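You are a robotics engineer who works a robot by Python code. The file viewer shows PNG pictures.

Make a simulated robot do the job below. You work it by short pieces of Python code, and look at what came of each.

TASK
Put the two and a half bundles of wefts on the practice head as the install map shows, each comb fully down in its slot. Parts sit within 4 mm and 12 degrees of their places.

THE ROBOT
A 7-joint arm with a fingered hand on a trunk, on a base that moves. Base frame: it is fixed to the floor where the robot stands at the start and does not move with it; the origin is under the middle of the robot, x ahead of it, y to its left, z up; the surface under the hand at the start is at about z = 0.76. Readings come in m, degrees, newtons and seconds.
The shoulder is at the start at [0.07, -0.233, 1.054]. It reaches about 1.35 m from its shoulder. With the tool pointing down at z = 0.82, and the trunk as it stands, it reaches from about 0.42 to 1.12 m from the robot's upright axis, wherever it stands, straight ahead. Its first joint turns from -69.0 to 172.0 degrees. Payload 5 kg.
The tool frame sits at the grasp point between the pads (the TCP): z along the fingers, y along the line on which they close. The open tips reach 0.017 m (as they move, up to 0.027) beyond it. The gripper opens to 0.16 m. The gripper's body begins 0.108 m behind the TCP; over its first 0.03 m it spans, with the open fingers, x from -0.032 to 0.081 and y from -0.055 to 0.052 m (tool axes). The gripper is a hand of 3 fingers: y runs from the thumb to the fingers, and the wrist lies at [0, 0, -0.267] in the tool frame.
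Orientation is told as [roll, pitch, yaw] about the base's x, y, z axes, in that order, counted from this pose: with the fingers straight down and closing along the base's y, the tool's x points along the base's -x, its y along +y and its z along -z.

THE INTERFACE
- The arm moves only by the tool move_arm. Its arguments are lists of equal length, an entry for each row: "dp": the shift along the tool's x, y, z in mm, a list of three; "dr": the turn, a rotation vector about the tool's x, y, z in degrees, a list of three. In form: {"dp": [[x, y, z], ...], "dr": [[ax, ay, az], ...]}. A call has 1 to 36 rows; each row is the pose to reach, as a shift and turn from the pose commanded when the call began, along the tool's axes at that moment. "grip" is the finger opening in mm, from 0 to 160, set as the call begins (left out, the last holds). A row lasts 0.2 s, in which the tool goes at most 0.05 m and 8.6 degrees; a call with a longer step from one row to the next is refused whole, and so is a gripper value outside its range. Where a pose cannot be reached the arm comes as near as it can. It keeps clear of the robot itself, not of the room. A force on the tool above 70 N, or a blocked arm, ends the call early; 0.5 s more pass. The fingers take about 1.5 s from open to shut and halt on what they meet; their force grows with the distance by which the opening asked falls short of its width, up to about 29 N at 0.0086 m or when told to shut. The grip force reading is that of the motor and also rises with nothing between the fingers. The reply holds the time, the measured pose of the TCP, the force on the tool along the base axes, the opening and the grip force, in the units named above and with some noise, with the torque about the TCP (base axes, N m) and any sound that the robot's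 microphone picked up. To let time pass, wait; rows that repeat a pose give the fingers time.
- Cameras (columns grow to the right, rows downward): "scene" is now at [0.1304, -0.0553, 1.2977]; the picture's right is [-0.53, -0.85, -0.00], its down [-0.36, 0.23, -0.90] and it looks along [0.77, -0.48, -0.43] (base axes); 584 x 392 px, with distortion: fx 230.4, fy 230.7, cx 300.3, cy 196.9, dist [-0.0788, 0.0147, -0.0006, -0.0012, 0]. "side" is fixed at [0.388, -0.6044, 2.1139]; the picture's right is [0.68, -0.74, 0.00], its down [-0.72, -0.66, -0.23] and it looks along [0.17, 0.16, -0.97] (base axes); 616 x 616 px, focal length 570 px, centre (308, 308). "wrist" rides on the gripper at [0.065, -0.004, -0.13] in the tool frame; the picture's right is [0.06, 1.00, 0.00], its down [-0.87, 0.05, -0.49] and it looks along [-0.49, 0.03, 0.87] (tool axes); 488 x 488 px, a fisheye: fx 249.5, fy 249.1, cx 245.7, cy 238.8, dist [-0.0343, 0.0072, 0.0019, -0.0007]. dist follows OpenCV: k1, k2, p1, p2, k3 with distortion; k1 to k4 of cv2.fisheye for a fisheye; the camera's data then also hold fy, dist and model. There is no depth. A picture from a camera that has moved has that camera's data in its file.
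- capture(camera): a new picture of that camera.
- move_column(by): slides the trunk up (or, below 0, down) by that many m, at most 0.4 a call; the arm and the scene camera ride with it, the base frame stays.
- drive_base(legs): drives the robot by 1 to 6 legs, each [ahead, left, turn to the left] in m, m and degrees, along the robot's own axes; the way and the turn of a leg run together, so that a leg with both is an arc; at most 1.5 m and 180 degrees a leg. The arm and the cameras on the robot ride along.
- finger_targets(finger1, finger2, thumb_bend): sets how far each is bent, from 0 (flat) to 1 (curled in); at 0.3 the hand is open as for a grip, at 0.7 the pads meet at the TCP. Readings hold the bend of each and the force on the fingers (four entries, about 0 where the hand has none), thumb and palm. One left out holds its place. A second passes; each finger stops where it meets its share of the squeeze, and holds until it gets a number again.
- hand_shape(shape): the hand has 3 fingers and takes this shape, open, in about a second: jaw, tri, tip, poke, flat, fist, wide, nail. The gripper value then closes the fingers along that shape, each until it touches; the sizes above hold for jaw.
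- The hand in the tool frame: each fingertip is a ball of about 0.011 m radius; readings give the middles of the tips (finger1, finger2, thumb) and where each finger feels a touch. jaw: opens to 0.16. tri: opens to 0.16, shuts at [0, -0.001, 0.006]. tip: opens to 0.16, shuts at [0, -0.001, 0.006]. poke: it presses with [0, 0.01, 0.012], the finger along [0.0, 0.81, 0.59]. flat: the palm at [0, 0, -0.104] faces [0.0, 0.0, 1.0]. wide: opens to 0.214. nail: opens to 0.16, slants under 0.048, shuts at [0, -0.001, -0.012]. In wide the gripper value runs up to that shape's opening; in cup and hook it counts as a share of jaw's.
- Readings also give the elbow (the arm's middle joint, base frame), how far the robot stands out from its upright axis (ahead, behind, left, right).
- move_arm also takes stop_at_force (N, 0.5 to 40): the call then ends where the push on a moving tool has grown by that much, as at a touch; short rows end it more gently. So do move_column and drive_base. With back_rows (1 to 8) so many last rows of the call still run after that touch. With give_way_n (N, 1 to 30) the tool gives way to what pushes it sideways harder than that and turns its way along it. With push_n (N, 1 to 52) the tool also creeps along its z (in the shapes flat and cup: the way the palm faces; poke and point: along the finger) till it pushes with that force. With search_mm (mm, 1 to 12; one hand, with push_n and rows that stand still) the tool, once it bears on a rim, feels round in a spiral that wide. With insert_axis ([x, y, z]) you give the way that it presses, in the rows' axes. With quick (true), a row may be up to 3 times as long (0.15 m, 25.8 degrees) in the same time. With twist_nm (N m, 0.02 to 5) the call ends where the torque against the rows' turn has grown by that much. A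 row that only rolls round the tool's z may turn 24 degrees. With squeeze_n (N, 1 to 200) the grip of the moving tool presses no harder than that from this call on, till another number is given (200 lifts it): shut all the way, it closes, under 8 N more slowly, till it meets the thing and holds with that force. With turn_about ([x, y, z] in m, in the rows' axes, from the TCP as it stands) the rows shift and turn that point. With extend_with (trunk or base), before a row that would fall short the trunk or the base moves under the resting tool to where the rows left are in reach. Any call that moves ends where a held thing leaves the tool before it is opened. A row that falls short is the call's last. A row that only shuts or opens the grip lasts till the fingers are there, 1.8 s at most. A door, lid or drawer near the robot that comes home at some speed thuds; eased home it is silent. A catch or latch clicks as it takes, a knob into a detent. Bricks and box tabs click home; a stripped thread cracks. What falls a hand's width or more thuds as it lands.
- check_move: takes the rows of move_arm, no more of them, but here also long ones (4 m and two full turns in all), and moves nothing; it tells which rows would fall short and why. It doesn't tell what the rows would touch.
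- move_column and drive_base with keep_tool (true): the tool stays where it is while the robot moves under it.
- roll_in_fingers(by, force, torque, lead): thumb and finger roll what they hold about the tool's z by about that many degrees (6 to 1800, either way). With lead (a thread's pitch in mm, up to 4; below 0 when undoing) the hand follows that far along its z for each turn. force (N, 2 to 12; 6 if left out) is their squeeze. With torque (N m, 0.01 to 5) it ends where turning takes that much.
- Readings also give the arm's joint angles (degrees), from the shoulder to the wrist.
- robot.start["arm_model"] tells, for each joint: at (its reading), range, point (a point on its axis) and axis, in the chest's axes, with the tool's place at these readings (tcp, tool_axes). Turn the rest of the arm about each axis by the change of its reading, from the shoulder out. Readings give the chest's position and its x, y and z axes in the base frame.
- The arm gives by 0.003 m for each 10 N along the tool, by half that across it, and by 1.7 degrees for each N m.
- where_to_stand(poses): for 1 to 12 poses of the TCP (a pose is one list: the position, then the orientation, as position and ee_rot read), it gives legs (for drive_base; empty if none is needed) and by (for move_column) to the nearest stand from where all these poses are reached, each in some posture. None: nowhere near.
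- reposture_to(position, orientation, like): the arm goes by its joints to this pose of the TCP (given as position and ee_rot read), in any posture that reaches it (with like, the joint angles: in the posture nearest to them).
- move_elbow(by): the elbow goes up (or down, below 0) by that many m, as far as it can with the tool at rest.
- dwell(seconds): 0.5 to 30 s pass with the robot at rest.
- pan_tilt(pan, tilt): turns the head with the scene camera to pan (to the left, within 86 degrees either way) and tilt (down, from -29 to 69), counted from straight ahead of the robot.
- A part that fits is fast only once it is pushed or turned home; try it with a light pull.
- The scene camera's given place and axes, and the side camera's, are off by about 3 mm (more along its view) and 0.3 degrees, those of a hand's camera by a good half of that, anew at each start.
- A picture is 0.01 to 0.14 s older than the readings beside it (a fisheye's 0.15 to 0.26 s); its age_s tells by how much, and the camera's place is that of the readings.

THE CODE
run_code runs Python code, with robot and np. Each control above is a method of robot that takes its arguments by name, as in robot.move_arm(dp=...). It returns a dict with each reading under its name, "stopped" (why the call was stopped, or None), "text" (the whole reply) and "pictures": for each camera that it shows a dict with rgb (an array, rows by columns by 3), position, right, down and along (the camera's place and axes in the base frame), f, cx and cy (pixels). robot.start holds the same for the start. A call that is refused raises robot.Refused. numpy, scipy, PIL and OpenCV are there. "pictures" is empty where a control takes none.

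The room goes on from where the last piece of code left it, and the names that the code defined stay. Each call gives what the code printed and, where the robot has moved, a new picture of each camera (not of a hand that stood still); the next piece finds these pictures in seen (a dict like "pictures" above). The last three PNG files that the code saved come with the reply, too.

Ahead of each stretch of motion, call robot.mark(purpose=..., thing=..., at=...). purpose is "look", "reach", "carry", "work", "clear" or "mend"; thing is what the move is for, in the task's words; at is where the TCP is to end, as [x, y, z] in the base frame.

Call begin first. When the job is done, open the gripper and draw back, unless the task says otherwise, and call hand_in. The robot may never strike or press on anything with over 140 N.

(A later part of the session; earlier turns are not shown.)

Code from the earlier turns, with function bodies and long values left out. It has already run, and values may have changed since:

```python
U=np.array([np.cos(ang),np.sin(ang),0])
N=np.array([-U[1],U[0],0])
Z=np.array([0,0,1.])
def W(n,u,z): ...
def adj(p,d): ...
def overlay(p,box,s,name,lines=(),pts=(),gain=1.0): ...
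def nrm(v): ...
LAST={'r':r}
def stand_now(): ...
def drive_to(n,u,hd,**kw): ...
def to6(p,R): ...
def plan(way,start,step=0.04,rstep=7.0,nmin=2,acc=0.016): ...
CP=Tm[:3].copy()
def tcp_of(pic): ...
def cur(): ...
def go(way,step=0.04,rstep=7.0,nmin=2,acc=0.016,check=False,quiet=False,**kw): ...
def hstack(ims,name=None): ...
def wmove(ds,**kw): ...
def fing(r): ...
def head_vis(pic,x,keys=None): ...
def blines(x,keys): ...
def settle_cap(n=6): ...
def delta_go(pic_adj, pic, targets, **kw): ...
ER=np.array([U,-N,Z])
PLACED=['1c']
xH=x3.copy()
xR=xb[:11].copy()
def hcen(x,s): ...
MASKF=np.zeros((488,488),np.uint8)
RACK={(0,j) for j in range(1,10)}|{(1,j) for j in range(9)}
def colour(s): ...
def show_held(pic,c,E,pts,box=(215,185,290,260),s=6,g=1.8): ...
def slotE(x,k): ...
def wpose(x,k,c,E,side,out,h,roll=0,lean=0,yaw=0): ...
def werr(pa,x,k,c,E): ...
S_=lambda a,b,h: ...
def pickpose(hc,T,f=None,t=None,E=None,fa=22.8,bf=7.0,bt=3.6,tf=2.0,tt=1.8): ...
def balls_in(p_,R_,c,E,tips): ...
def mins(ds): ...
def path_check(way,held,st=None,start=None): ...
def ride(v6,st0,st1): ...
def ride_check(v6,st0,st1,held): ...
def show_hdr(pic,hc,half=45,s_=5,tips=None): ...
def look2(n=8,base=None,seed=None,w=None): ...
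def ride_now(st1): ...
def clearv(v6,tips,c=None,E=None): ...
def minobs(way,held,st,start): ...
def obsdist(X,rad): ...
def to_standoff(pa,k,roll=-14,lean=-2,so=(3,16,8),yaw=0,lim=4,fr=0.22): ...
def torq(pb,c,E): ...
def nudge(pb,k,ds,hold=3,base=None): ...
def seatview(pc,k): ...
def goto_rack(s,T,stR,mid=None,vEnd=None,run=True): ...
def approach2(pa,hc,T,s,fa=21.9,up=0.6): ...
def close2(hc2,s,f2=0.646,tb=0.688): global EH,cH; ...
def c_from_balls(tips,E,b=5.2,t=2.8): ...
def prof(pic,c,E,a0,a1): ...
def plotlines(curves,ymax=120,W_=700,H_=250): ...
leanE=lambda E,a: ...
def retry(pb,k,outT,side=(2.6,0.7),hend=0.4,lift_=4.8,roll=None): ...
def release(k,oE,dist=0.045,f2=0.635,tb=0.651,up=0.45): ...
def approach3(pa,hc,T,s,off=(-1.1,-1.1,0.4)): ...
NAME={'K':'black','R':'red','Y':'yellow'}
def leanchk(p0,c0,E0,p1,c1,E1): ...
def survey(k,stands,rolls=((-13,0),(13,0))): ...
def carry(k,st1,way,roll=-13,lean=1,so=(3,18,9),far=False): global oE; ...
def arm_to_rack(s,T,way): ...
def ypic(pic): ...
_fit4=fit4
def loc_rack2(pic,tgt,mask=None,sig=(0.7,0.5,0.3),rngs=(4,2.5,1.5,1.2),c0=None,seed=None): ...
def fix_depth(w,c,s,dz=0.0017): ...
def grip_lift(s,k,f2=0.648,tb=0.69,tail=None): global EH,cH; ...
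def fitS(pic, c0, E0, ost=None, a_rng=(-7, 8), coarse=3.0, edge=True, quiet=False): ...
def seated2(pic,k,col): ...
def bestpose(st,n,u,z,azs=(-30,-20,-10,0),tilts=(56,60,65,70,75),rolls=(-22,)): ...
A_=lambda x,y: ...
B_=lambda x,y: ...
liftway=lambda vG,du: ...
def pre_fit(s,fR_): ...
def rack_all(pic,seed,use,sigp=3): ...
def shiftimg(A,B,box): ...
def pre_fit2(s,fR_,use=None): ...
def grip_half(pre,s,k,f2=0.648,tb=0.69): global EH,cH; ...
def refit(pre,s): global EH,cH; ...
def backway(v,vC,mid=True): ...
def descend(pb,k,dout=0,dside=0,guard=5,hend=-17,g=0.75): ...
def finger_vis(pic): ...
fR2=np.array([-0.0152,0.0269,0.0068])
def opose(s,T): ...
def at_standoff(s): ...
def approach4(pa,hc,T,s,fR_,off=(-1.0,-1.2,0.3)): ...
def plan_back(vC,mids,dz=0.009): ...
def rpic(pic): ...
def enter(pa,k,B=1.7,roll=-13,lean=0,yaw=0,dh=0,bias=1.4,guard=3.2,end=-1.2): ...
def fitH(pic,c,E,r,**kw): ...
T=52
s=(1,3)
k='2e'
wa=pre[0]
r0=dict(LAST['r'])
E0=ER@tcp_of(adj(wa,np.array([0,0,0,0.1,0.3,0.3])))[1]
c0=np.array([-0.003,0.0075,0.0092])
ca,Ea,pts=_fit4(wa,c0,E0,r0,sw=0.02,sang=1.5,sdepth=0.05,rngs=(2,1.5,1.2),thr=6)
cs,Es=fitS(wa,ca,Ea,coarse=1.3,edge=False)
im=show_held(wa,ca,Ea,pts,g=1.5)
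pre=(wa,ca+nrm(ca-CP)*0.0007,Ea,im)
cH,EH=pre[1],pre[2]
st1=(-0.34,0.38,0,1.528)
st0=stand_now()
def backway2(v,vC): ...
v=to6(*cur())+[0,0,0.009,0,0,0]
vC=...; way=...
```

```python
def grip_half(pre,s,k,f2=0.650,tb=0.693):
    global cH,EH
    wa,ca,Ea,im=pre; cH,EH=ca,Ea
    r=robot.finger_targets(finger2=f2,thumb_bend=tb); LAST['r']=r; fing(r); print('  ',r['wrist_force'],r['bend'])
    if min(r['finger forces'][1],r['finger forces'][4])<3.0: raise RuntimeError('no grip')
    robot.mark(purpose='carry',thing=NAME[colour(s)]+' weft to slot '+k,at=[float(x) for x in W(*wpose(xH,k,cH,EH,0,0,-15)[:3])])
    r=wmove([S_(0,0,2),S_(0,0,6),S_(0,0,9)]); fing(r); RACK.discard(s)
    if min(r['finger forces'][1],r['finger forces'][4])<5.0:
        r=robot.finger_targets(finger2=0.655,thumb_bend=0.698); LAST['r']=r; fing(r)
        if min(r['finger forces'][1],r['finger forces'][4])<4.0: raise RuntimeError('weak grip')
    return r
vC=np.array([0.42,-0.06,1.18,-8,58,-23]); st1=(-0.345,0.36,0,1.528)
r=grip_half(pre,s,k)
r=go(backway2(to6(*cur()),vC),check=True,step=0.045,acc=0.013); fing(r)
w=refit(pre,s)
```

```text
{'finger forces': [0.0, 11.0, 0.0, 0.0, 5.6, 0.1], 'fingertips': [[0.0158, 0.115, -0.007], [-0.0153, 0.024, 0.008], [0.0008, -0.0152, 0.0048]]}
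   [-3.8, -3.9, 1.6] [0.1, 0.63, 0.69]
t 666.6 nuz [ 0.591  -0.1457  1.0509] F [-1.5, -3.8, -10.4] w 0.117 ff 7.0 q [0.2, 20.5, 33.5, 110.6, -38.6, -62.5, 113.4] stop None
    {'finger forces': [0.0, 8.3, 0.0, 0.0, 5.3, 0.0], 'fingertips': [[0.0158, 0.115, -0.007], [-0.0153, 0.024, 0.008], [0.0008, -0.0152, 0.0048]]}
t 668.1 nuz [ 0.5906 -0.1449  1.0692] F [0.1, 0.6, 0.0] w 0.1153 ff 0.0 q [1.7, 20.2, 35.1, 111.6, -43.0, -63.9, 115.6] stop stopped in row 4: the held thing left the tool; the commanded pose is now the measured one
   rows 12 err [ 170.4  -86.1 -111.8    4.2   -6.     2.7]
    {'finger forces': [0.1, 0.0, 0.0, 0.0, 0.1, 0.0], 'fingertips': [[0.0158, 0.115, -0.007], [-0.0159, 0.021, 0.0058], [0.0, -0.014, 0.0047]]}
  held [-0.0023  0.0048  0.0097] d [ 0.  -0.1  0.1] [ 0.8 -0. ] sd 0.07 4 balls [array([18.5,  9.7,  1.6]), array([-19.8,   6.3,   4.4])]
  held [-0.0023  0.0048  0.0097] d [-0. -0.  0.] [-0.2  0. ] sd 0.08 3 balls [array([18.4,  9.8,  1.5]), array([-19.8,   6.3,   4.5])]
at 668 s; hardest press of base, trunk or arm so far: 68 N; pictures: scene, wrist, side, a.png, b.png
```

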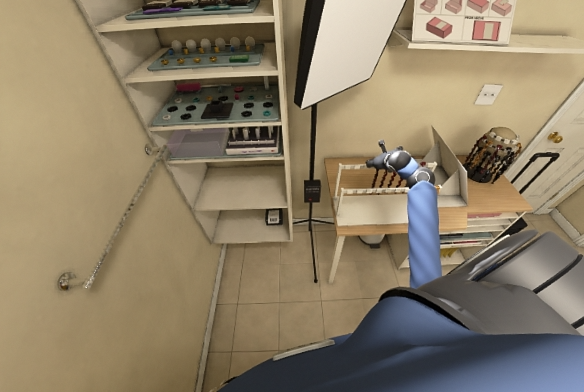

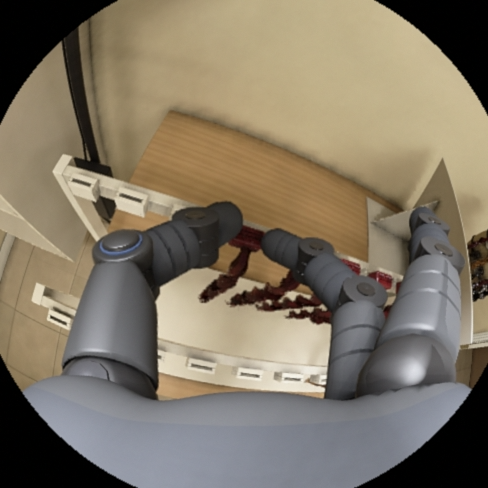

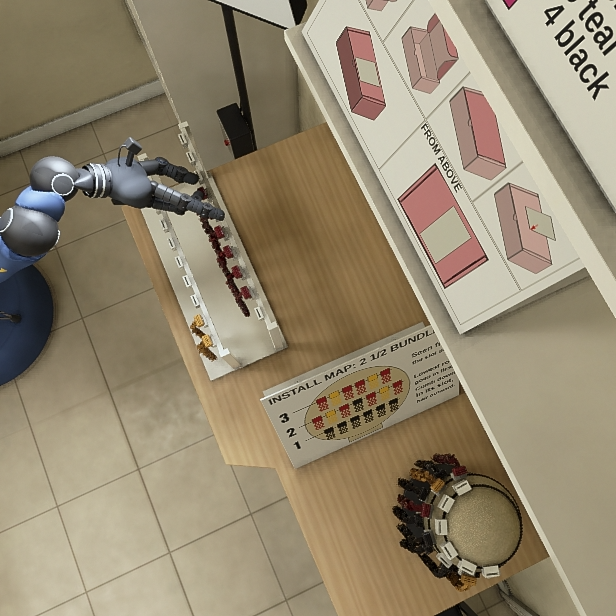

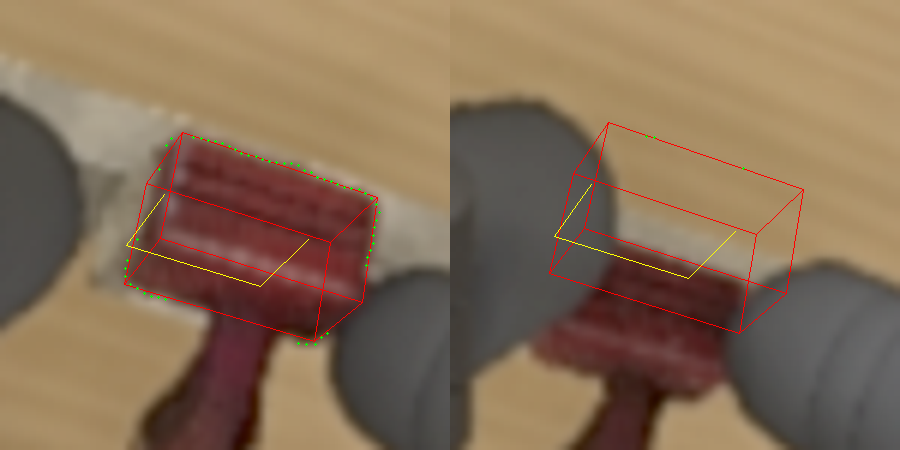

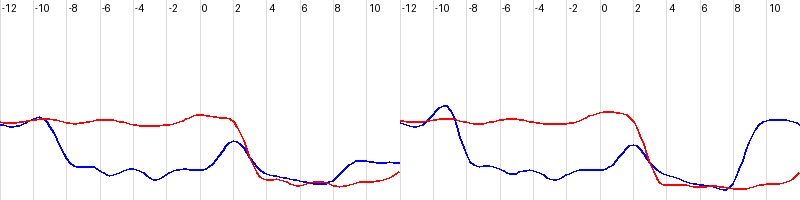

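```python
RACK.add(s)
w=settle_cap(10)
pq=rack_all(w,np.r_[-3,1,0,0.1,0.3,0.3],[s,(1,5),(1,6)])
hc0=hcen(xR,s); print(balls_in(*tcp_of(pq),hc0,ER,LAST['r']['fingertips'][1:]))
show_hdr(pq,hc0,tips=LAST['r']['fingertips']).save('a.png')
```

```text
[-4.   0.8  0.8  0.5  0.3  0.5] 0.72 [33, 0, 10]
[array([14.8,  9.5, 26. ]), array([-23.4,   6.4,  29.1])]
at 668 s; hardest press of base, trunk or arm so far: 68 N; pictures: a.png
```

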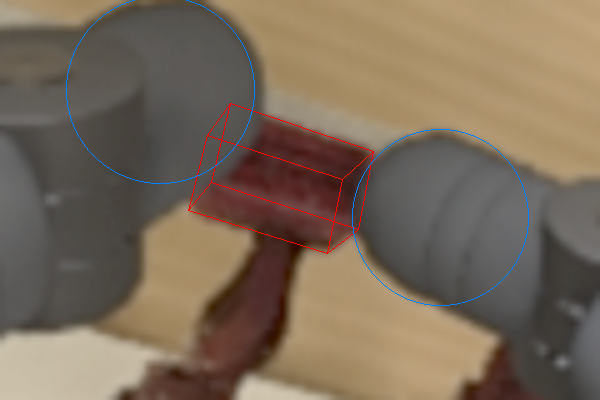

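```python
vG2=pickpose(hc0+np.array([0.3,-1.0,0.3])*1e-3@ER,T,f=fR2,bf=6.3,bt=3.6,tf=1.5,tt=2.3,fa=21.9)
robot.mark(purpose='mend',thing='red weft on the rack',at=[float(x) for x in W(*vG2[:3])])
r=robot.finger_targets(finger2=0.624,thumb_bend=0.659); LAST['r']=r; fing(r)
vm=vG2+np.array([-0.007,0,0.009,0,0,0])
r=delta_go(pq,None,[vm,vG2],step=0.012,acc=0.010); print('  ff',r['finger forces'])
pre=pre_fit2(s,fR2)
```

```text
{'finger forces': [0.0, 0.1, 0.1, 0.0, 0.0, 0.0], 'fingertips': [[0.0158, 0.115, -0.007], [-0.0152, 0.0267, 0.0059], [-0.0002, -0.0223, 0.0052]]}
t 670.2 nuz [ 0.5913 -0.1447  1.0446] F [0.0, 1.8, 2.0] w 0.1234 ff 1.6 q [-1.1, 21.2, 31.7, 110.3, -33.7, -61.6, 111.1] stop None
  ff [0.1, 2.5, 0.1, 0.0, 0.1, 0.1]
  held [-0.0033  0.006   0.0089] d [-0.7  0.6 -0.5] [-1.5 -0. ] sd 0.76 61 balls [array([22.3,  7.2,  2.8]), array([-29.1,   5.4,   1.5])]
[-4.2  1.3 -2.9 -0.2  0.3  0.2] 0.79 [45, 28, 16]
  depth corrections [ 1.7 -1.6]
  held [-0.0033  0.006   0.0089] d [0. 0. 0.] [-1.3 -0. ] sd 0.75 61 balls [array([22.3,  7.2,  2.9]), array([-29.1,   5.5,   1.5])]
  balls [array([22.3,  7.2,  2.9]), array([-29.1,   5.5,   1.5])]
at 670 s; hardest press of base, trunk or arm so far: 68 N; pictures: scene, wrist, side, a.png
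```

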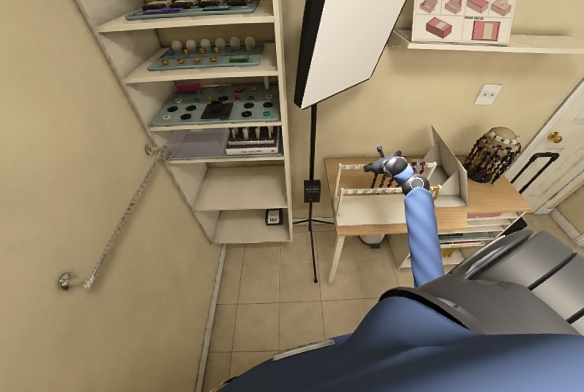

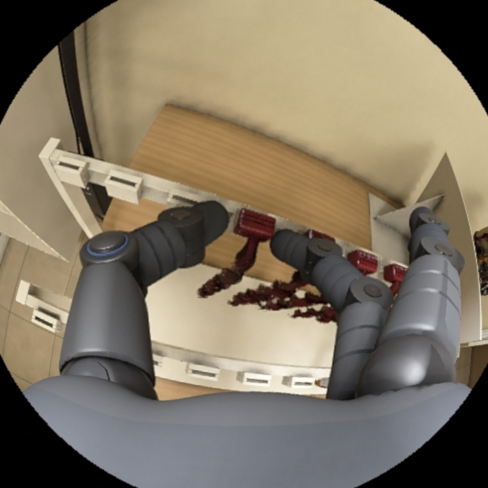

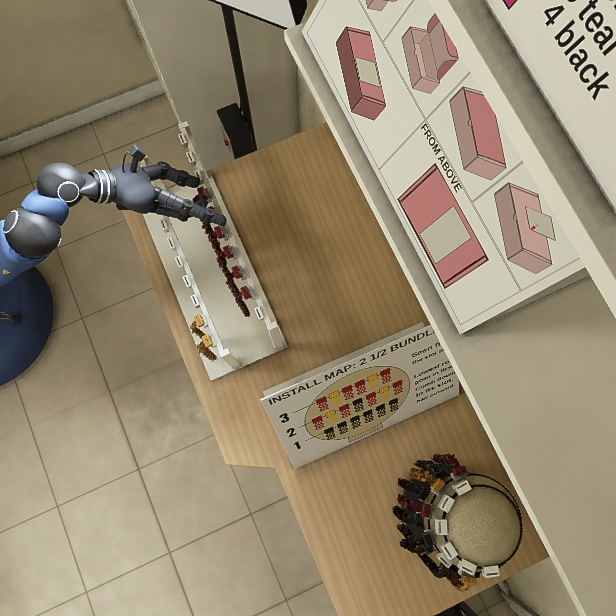

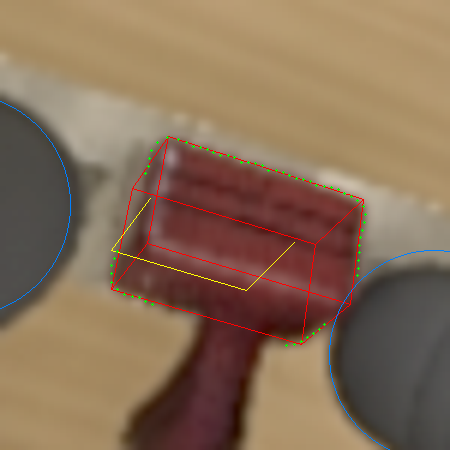

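```python
def grip_half(pre,s,k,f2=0.648,tb=0.692):
    global cH,EH
    wa,ca,Ea,im=pre; cH,EH=ca,Ea
    r=robot.finger_targets(finger2=f2,thumb_bend=tb); LAST['r']=r; fing(r); F=np.array(r.get('mean force') or r['wrist_force']); Fw=np.array(r['wrist_force']); print('  F nuz',np.round([Fw@N,Fw@U,Fw[2]],1),'mean',np.round([F@N,F@U,F[2]],1),r['bend'])
    if min(r['finger forces'][1],r['finger forces'][4])<3.0: raise RuntimeError('no grip')
    robot.mark(purpose='carry',thing=NAME[colour(s)]+' weft to slot '+k,at=[float(x) for x in W(*wpose(xH,k,cH,EH,0,0,-15)[:3])])
    du=float(np.clip(0.3*(Fw@U),-1.8,1.8)) if abs(Fw@U)>1.8 else 0.0
    r=wmove([(U*du+Z*h)*1e-3 for h in ((0.7,3,6.5,9) if du else (2,6,9))]); fing(r); RACK.discard(s)
    Fw=np.array(r['wrist_force']); print('  F nuz',np.round([Fw@N,Fw@U,Fw[2]],1))
    if Fw[2]<-2.5: raise RuntimeError('jam')
    if min(r['finger forces'][1],r['finger forces'][4])<5.0:
        r=robot.finger_targets(finger2=0.655,thumb_bend=0.698); LAST['r']=r; fing(r)
        if min(r['finger forces'][1],r['finger forces'][4])<4.0: raise RuntimeError('weak grip')
    return r
print(S_(1,2,3), (U*1+Z*3)*1e-3)
pre=(pre[0],pre[1]+nrm(pre[1]-CP)*0.0008,pre[2],pre[3])
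r=grip_half(pre,s,k)
r=go(backway2(to6(*cur()),vC),check=True,step=0.045,acc=0.013); fing(r)
w=refit(pre,s)
```

```text
[-0.0022 -0.0001  0.003 ] [-0.0004 -0.0009  0.003 ]
    {'finger forces': [0.0, 11.9, 0.1, 0.0, 9.9, 0.0], 'fingertips': [[0.0158, 0.115, -0.007], [-0.0148, 0.0243, 0.0066], [-0.0004, -0.0125, 0.005]]}
  F nuz [-1.3 -1.4  1.9] mean [-1.7  0.1  1.9] [0.1, 0.63, 0.69]
t 672.7 nuz [ 0.5921 -0.1443  1.0518] F [0.2, -0.2, 0.1] w 0.1147 ff 9.4 q [-0.4, 20.9, 32.6, 110.8, -35.9, -62.3, 112.0] stop None
    {'finger forces': [0.0, 9.3, 0.1, 0.0, 9.3, 0.0], 'fingertips': [[0.0158, 0.115, -0.007], [-0.0152, 0.0256, 0.0069], [-0.0002, -0.0132, 0.0052]]}
  F nuz [0.3 0.1 0.1]
t 675.9 nuz [ 0.4212 -0.0582  1.1794] F [-1.2, 0.0, -1.1] w 0.1144 ff 9.6 q [-15.1, 27.0, 52.9, 132.7, -70.3, -55.9, 149.4] stop None
   rows 12 err [-0.5  0.2 -2.8  0.5 -0.1  0.5]
    {'finger forces': [0.0, 9.2, 0.0, 0.1, 9.4, 0.0], 'fingertips': [[0.0158, 0.115, -0.007], [-0.0152, 0.0256, 0.0069], [-0.0002, -0.0132, 0.0052]]}
  held [-0.0051  0.0038  0.0091] d [-1.9  1.6 -1.4] [ 3.3 -0.1] sd 1.47 37 balls [array([22.8,  4.9,  5.3]), array([-18.8,   4. ,   5.6])]
  held [-0.0051  0.0039  0.0091] d [ 0.  -0.   0.1] [ 0.8 -0.1] sd 1.59 38 balls [array([22.7,  4.6,  5.4]), array([-18.9,   4.2,   5.4])]
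at 677 s; hardest press of base, trunk or arm so far: 68 N; pictures: scene, wrist, side, a.png, b.png
```

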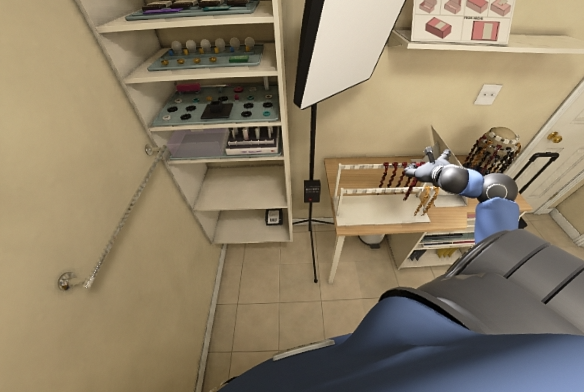

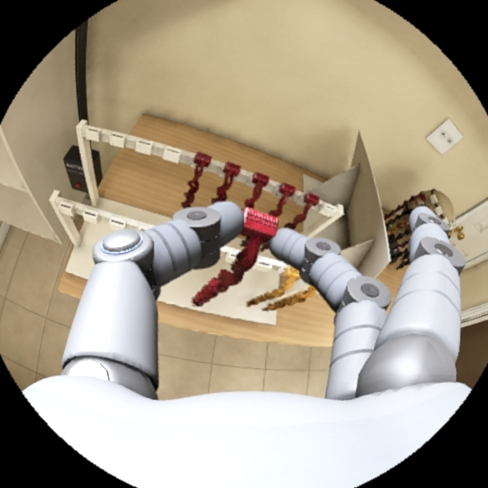

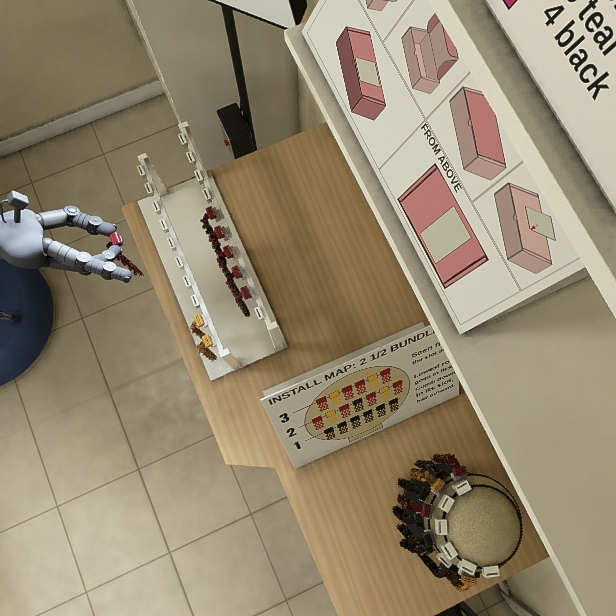

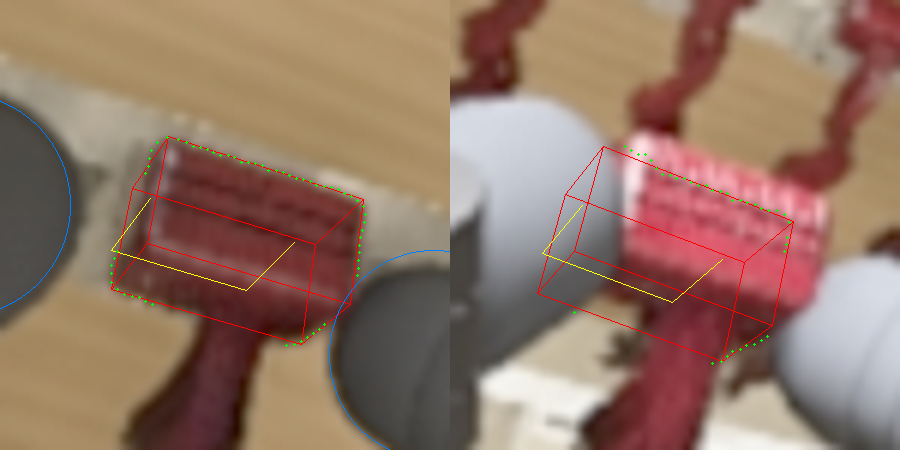

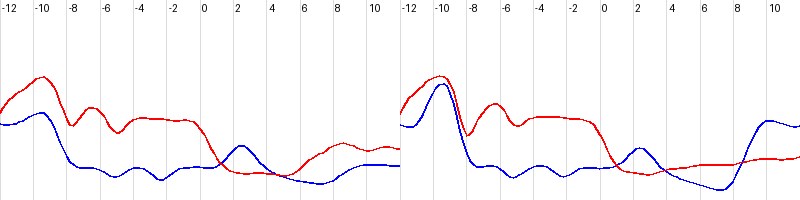

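```python
oE=slotE(xH,k)
assert ride_now(st1)>0.03
r=drive_to(*st1[:3]); fing(r)
w=settle_cap(10); wa,ca,Ea,im=pre
cb=c_from_balls(r['fingertips'],Ea); c1=ca+Ea[0]*((cb-ca)@Ea[0])*0.8; print(c1.round(4))
cs,Es=fitS(w,c1,Ea,coarse=2.0,edge=True)
c,E,pts=_fit4(w,cs,Es,r,sw=0.3,sdepth=0.15)
hstack([show_held(w,cs,Es,pts*0,g=1.2),show_held(w,c,E,pts,g=1.2)]).save('a.png'); leanchk(wa,ca,Ea,w,cs,Es).save('b.png')
```

```text
ride arm (real elbow) {}
t 682.8 nuz [0.4199 0.8229 1.1786] F [0.2, 0.4, -0.5] w 0.1144 ff 9.7 q [-15.1, 27.0, 52.8, 132.7, -70.5, -55.9, 149.6] stop None
stand [-0.348  0.366 -0.7    1.531]
    {'finger forces': [0.0, 9.3, 0.0, 0.1, 9.4, 0.0], 'fingertips': [[0.0158, 0.115, -0.007], [-0.0152, 0.0256, 0.0069], [-0.0002, -0.0132, 0.0052]]}
[-0.0037  0.0062  0.0096]
  stitch fit [-0.0038  0.0063  0.0096] [0.2 0.1 2. ] contrast -48.5
  held [-0.0035  0.0079  0.0096] d [ 1.3 -0.5  0.7] [0.5 0. ] sd 1.04 32 balls [array([19.5,  7.2,  3. ]), array([-22.2,   5.8,   3.7])]
at 683 s; hardest press of base, trunk or arm so far: 68 N; pictures: scene, wrist, side, a.png, b.png
```

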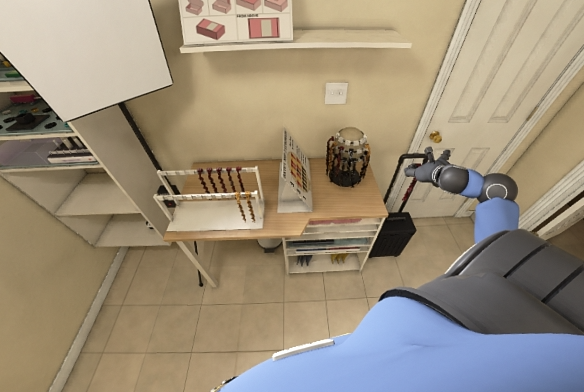

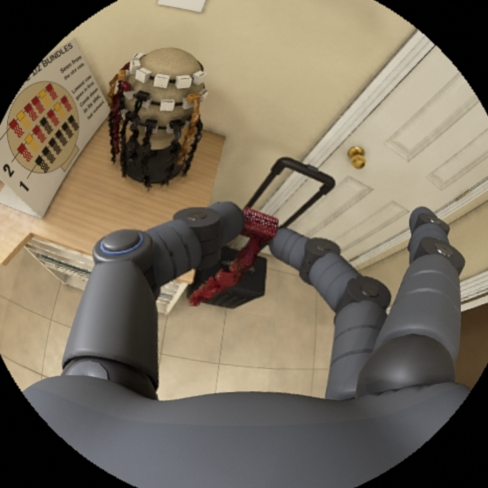

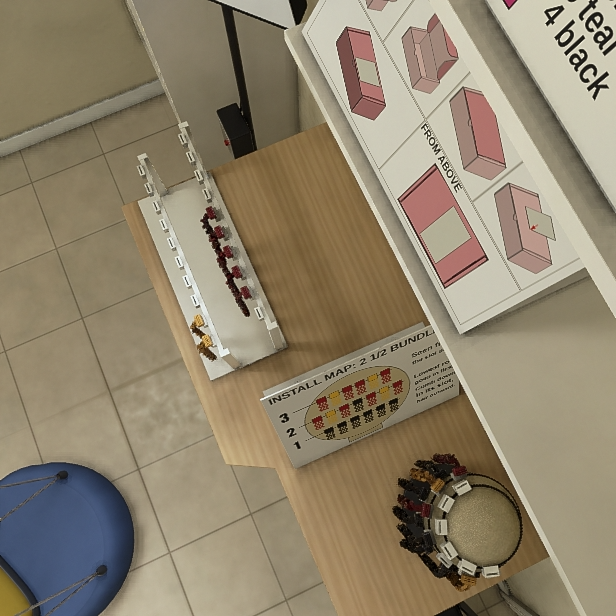

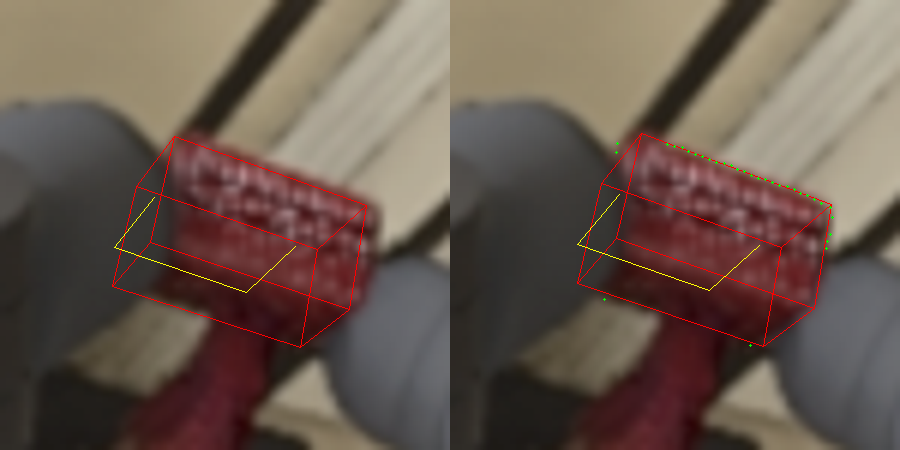

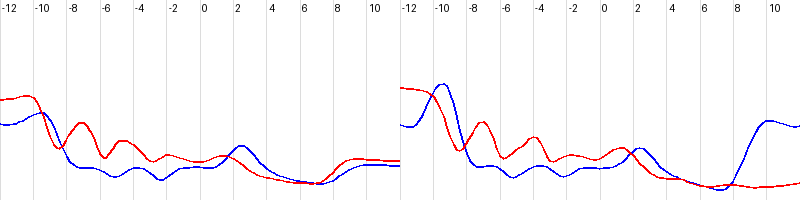

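```python
cH,EH=c,E
pa=look2(seed=[-3,0,0,0,0,0.4],w=w); print(werr(pa,xH,k,cH,EH))
overlay(pa,(90,30,240,180),4,None,blines(xH,head_vis(pa,xH)),gain=1.2).save('b.png')
```

```text
head [-1.9 -2.2 -0.  -0.1 -0.1  0.4] step [ 1.1 -2.2 -0. ] 0.5 90 95
[ 13.3 327.1 129.8  -2.6   5.6 -25.9]
at 683 s; hardest press of base, trunk or arm so far: 68 N; pictures: b.png
```

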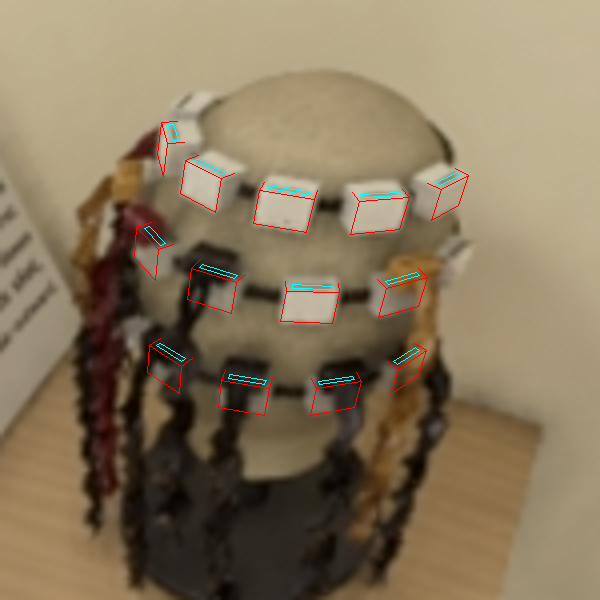

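```python
pa=to_standoff(pa,k,roll=-13,lean=0,so=(3,6,10.5))
r=LAST['r']; c,E,pts=_fit4(pa,cH,EH,r,sw=0.3,sdepth=0.15); print(werr(pa,xH,k,c,E))
hstack([show_held(pa,c,E,pts,g=1.8),leanchk(wa,ca,Ea,pa,c,E)]).save('b.png')
```

```text
clear (np.float64(13.3), 'W:3d')
  arm   0 head211 |  13 head211 |  13 head211 |  12 head211
  hand {'head': -7}
t 686.6 nuz [0.7095 0.6908 1.06  ] F [-0.3, 0.0, -0.8] w 0.1144 ff 8.8 q [8.9, 31.1, 23.5, 95.5, -43.2, -48.5, 98.7] stop None
    {'finger forces': [0.1, 9.2, 0.1, 0.0, 9.4, 0.1], 'fingertips': [[0.0158, 0.115, -0.007], [-0.0152, 0.0256, 0.0069], [-0.0002, -0.0132, 0.0052]]}
  head [-3.2 -0.6 -0.2 -0.1 -0.1  0.5] step [-1.3  1.5 -0.2] 0.49 46 49
[  3.1   5.2  12.1 -12.8   0.2   0.1]
  stitch fit [-0.004   0.0077  0.0094] [ 0.    0.55 -0.5 ] contrast -25.9
  held [-0.0036  0.0074  0.0095] d [-0.4  0.2 -0.2] [-1. -0.] sd 1.12 40 balls [array([19.8,  7.3,  3. ]), array([-21.8,   5.3,   4. ])]
[  2.8   5.5  11.8 -13.2  -0.1   1. ]
at 687 s; hardest press of base, trunk or arm so far: 68 N; pictures: scene, wrist, side, a.png, b.png
```

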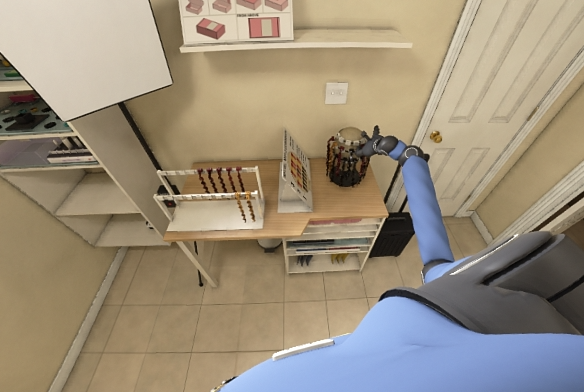

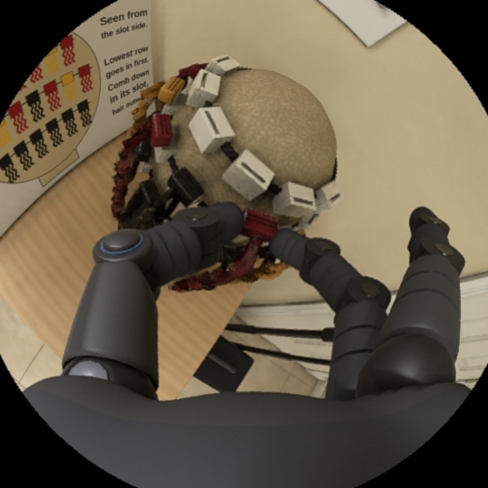

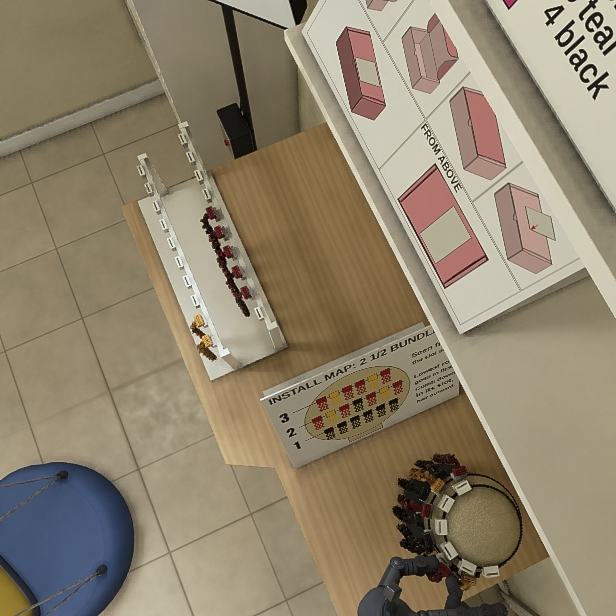

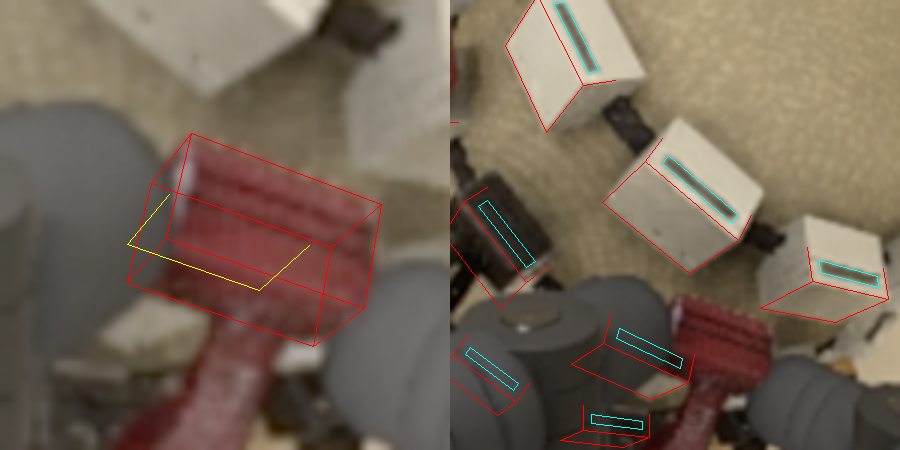

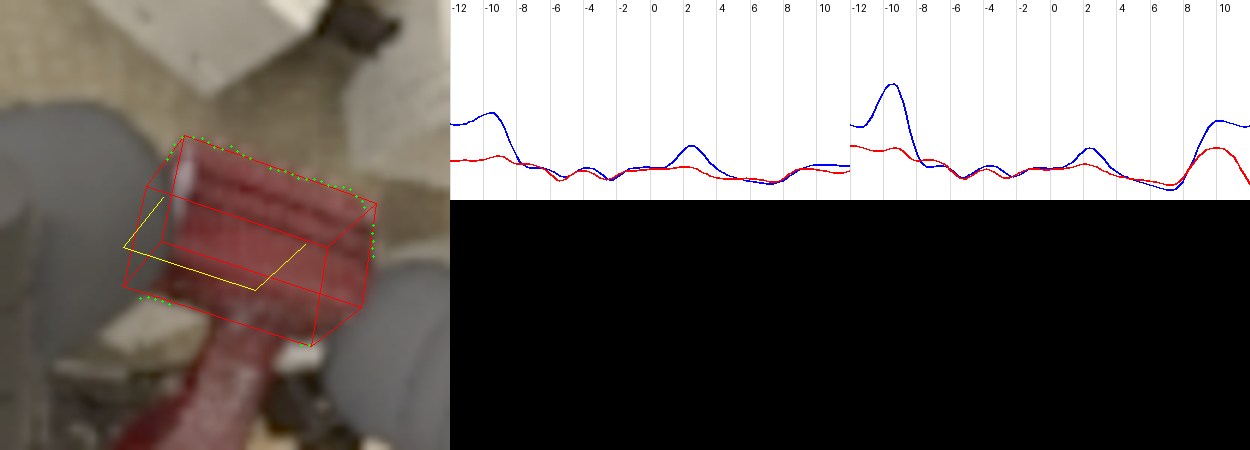

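```python
cH,EH=c,E
r,pb,c3,E3=enter(pa,k,B=1.4,roll=-13,lean=0,bias=1.4,dh=-0.3)
```

```text
clear (np.float64(6.9), 'T:h2d')
t 688.8 F [ 0.21 -0.19 -0.1 ] mean ff 9.3 9.2 tips [[25.6, 6.9], [-13.2, 5.2]] None
  head [-2.  -2.3  0.3 -0.1 -0.2  0.7] step [ 1.2 -1.6  0.5] 0.58 50 54
[  1.5   2.1  -0.7 -13.1  -0.1   0.2]
  stitch fit [-0.0039  0.0073  0.0094] [0.  0.3 0. ] contrast -22.7
[  1.6   2.4  -0.8 -13.1  -0.1   0.2]
at 689 s; hardest press of base, trunk or arm so far: 68 N; pictures: scene, wrist, side, a.png
```

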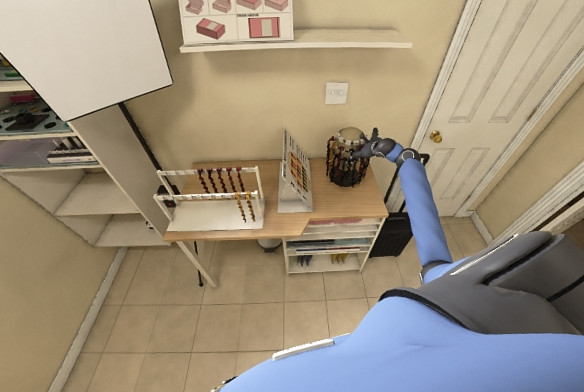

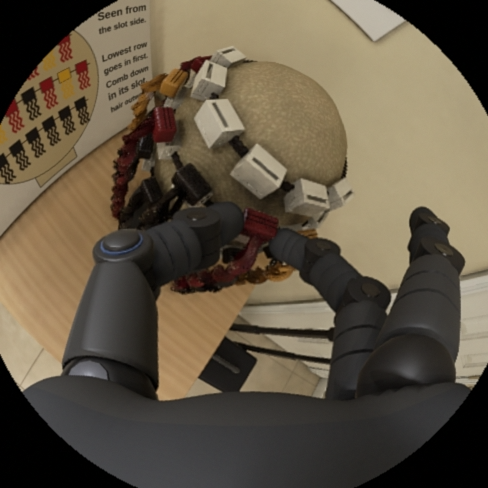

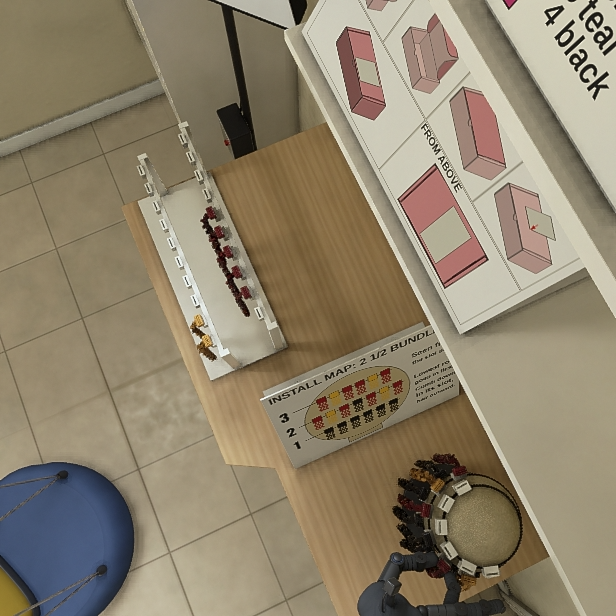

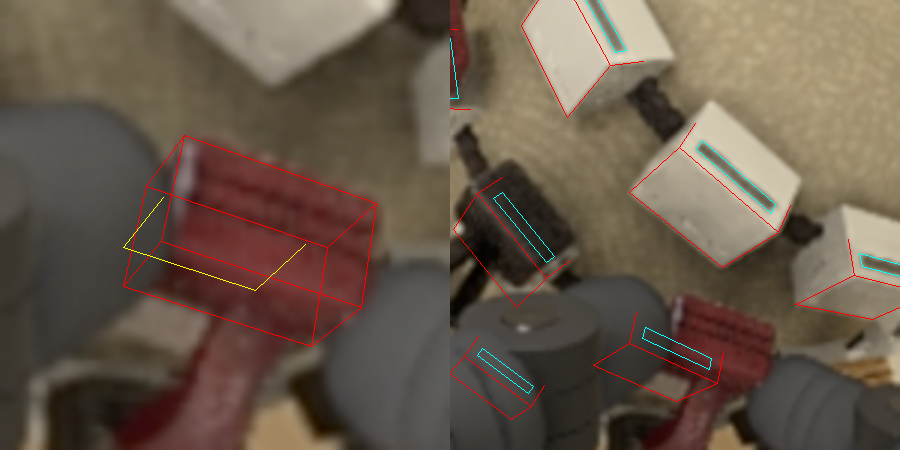

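```python
r,base,pc=descend(pb,k,dout=0,dside=-0.7,guard=5)
```

```text
final roll, lean -1.6 -4.2
  clear (np.float64(5.8), 'T:2e')
t 691.5 F [-1.1 -0.5  2.1]  ff 9.0 10.2 tips [[25.6, 6.9], [-12.3, 4.9]] stopped in row 11: the force on the tool changed by as much as was asked; the commanded pose now lies on the row's line, as far along as the tool got
  head [-1.6 -0.8 -0.4 -0.  -0.5  0.7] step [ 0.4  1.5 -0.7] 0.5 57 58
[  0.4   2.1 -15.   -1.4  -3.8   0.1]
at 692 s; hardest press of base, trunk or arm so far: 68 N; pictures: scene, wrist, side, a.png
```

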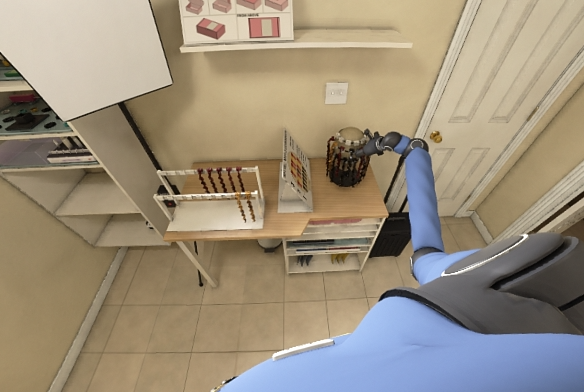

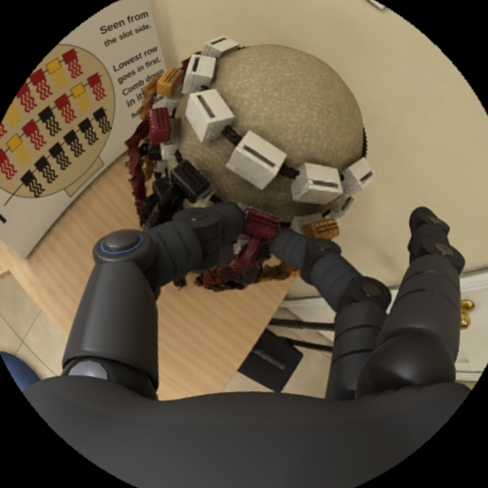

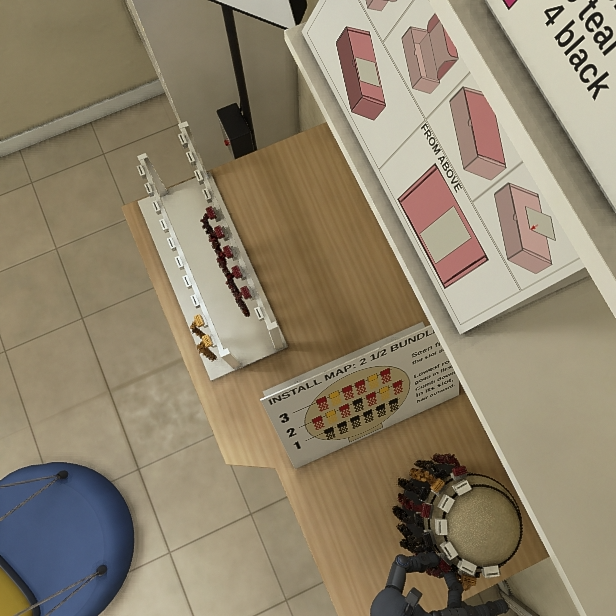

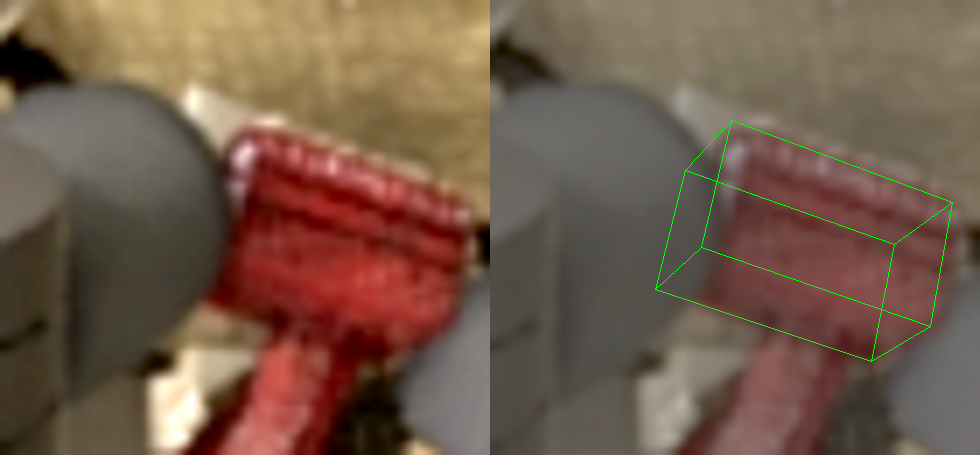

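```python
r=release(k,oE,f2=0.624,tb=0.659); PLACED.append(k)
pb=look2(10,MASKF); im=seated2(pb,k,'R'); hstack([im,overlay(pb,(200,140,330,240),4,None,[],gain=1.5)]).save('a.png')
s=(1,4); k='2g'; vG,vO=opose(s,T); print(vG.round(3), to6(*cur()).round(3))
stR=(-0.35,-0.47,0,1.528); st0=stand_now()
vEnd=np.r_[0.425,vG[1],1.085,vG[3],56,vG[5]]; vC=ride(vEnd,stR,st0); print(vC.round(3))
way=[vC]
path_check(way,False); ride_check(vC,st0,stR,False)
P_=plan(way,to6(*cur())); print(min(clearv(v,LAST['r']['fingertips']) for v in P_))
```

```text
open [0.0, 0.1, 0.0, 0.0, 0.0, 0.0] [[-0.0145, 0.0275, 0.0054], [0.0, -0.022, 0.005]]
t 693.9 nuz [0.6777 0.708  1.0535] F [-1.1, -0.7, -0.9] w 0.1234 ff 0.1 q [11.8, 29.7, 31.6, 93.8, -64.4, -49.6, 116.0] stop None
  head [-4.  -2.1 -1.5 -0.1 -0.6  0.8] step [-2.3 -1.3 -1.1] 0.46 58 60
  seat 2e [ 0.   0.2 -3.4] 1.38 45
[  0.586  -0.099   1.043  -3.743  51.686 -20.345] [  0.677   0.707   1.054  16.259  47.867 -23.392]
[  0.423   0.746   1.085  -4.443  56.    -20.345]
  hand {'head': 34} arm [{}, {}, {}] margin [10. 15. 15. 14. 14.] best 15.0
  ride hand {} arm {} ends [  0.425  -0.099   1.085  -3.743  56.    -20.345]
(np.float64(40.0), '2:h2e')
at 694 s; hardest press of base, trunk or arm so far: 68 N; pictures: scene, wrist, side, a.png
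```

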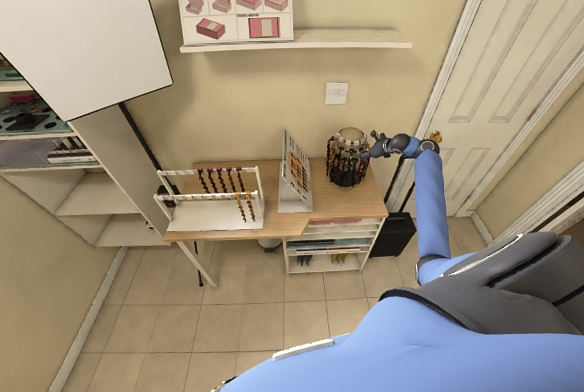

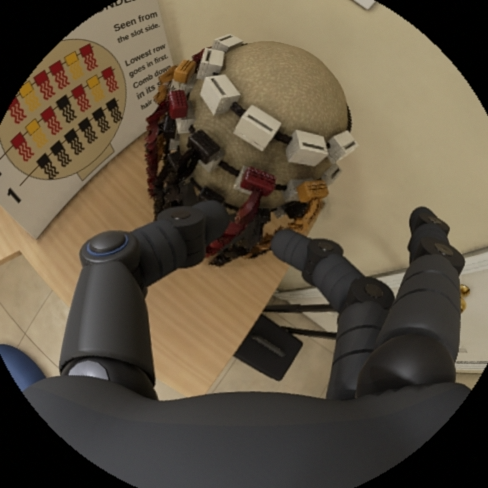

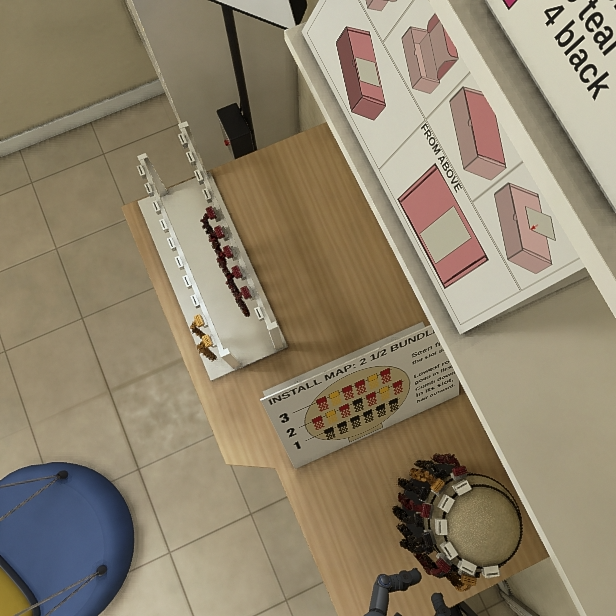

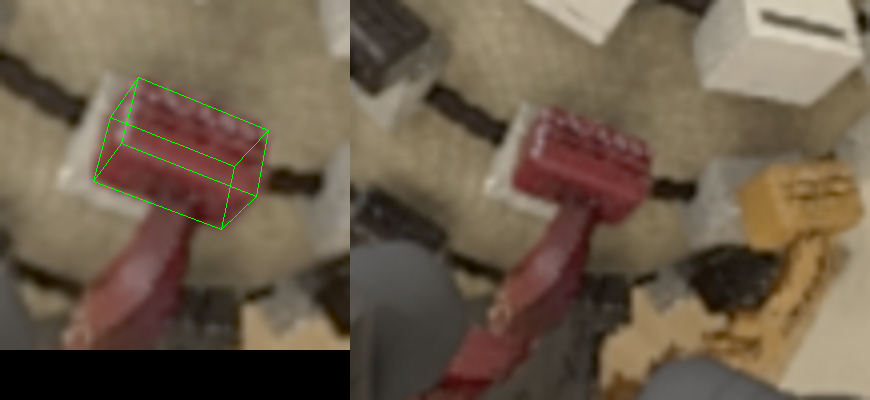

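```python
robot.mark(purpose='reach',thing='red weft on the rack',at=[float(x) for x in W(*vG[:3])])
r=go(way,check=True,step=0.045)
assert ride_now(stR)>0.03
r=drive_to(*stR[:3])
r=go([vO],check=True)
pa,hc=at_standoff(s)
```

```text
t 696.7 nuz [0.4236 0.746  1.0849] F [0.4, -0.1, 0.0] w 0.1234 ff 0.0 q [-11.8, 11.0, 46.3, 130.0, -52.3, -59.6, 121.6] stop None
   rows 10 err [ 0.6  0.2 -0.3 -0.  -0.2  0.1]
  ride arm (real elbow) {}
t 701.6 nuz [ 0.4178 -0.1032  1.0861] F [-0.5, 1.2, -0.2] w 0.1234 ff 0.1 q [-11.9, 10.5, 46.4, 130.0, -51.2, -59.2, 120.4] stop None
stand [-0.36  -0.467  0.8    1.53 ]
t 703.4 nuz [ 0.5507 -0.1017  1.0605] F [0.8, 1.1, 0.7] w 0.1234 ff 0.1 q [-0.7, 17.3, 39.2, 114.5, -45.5, -63.4, 115.3] stop None
   rows 7 err [ 0.3 -0.2  0.5  0.4  0.2  0.2]
  rack [-3.1  1.7  0.  -0.   0.5  0.1] [ 1.1 -0.1 -0.1] 0.79 4
[ 0.5927 -0.0906  1.0372] [[0.0158, 0.115, -0.007], [-0.0145, 0.0275, 0.0054], [0.0, -0.022, 0.005]]
[array([19.3, 47.4, 18.7]), array([-31.9,  47.6,  17.6])]
at 703 s; hardest press of base, trunk or arm so far: 68 N; pictures: scene, wrist, side, a.png
```

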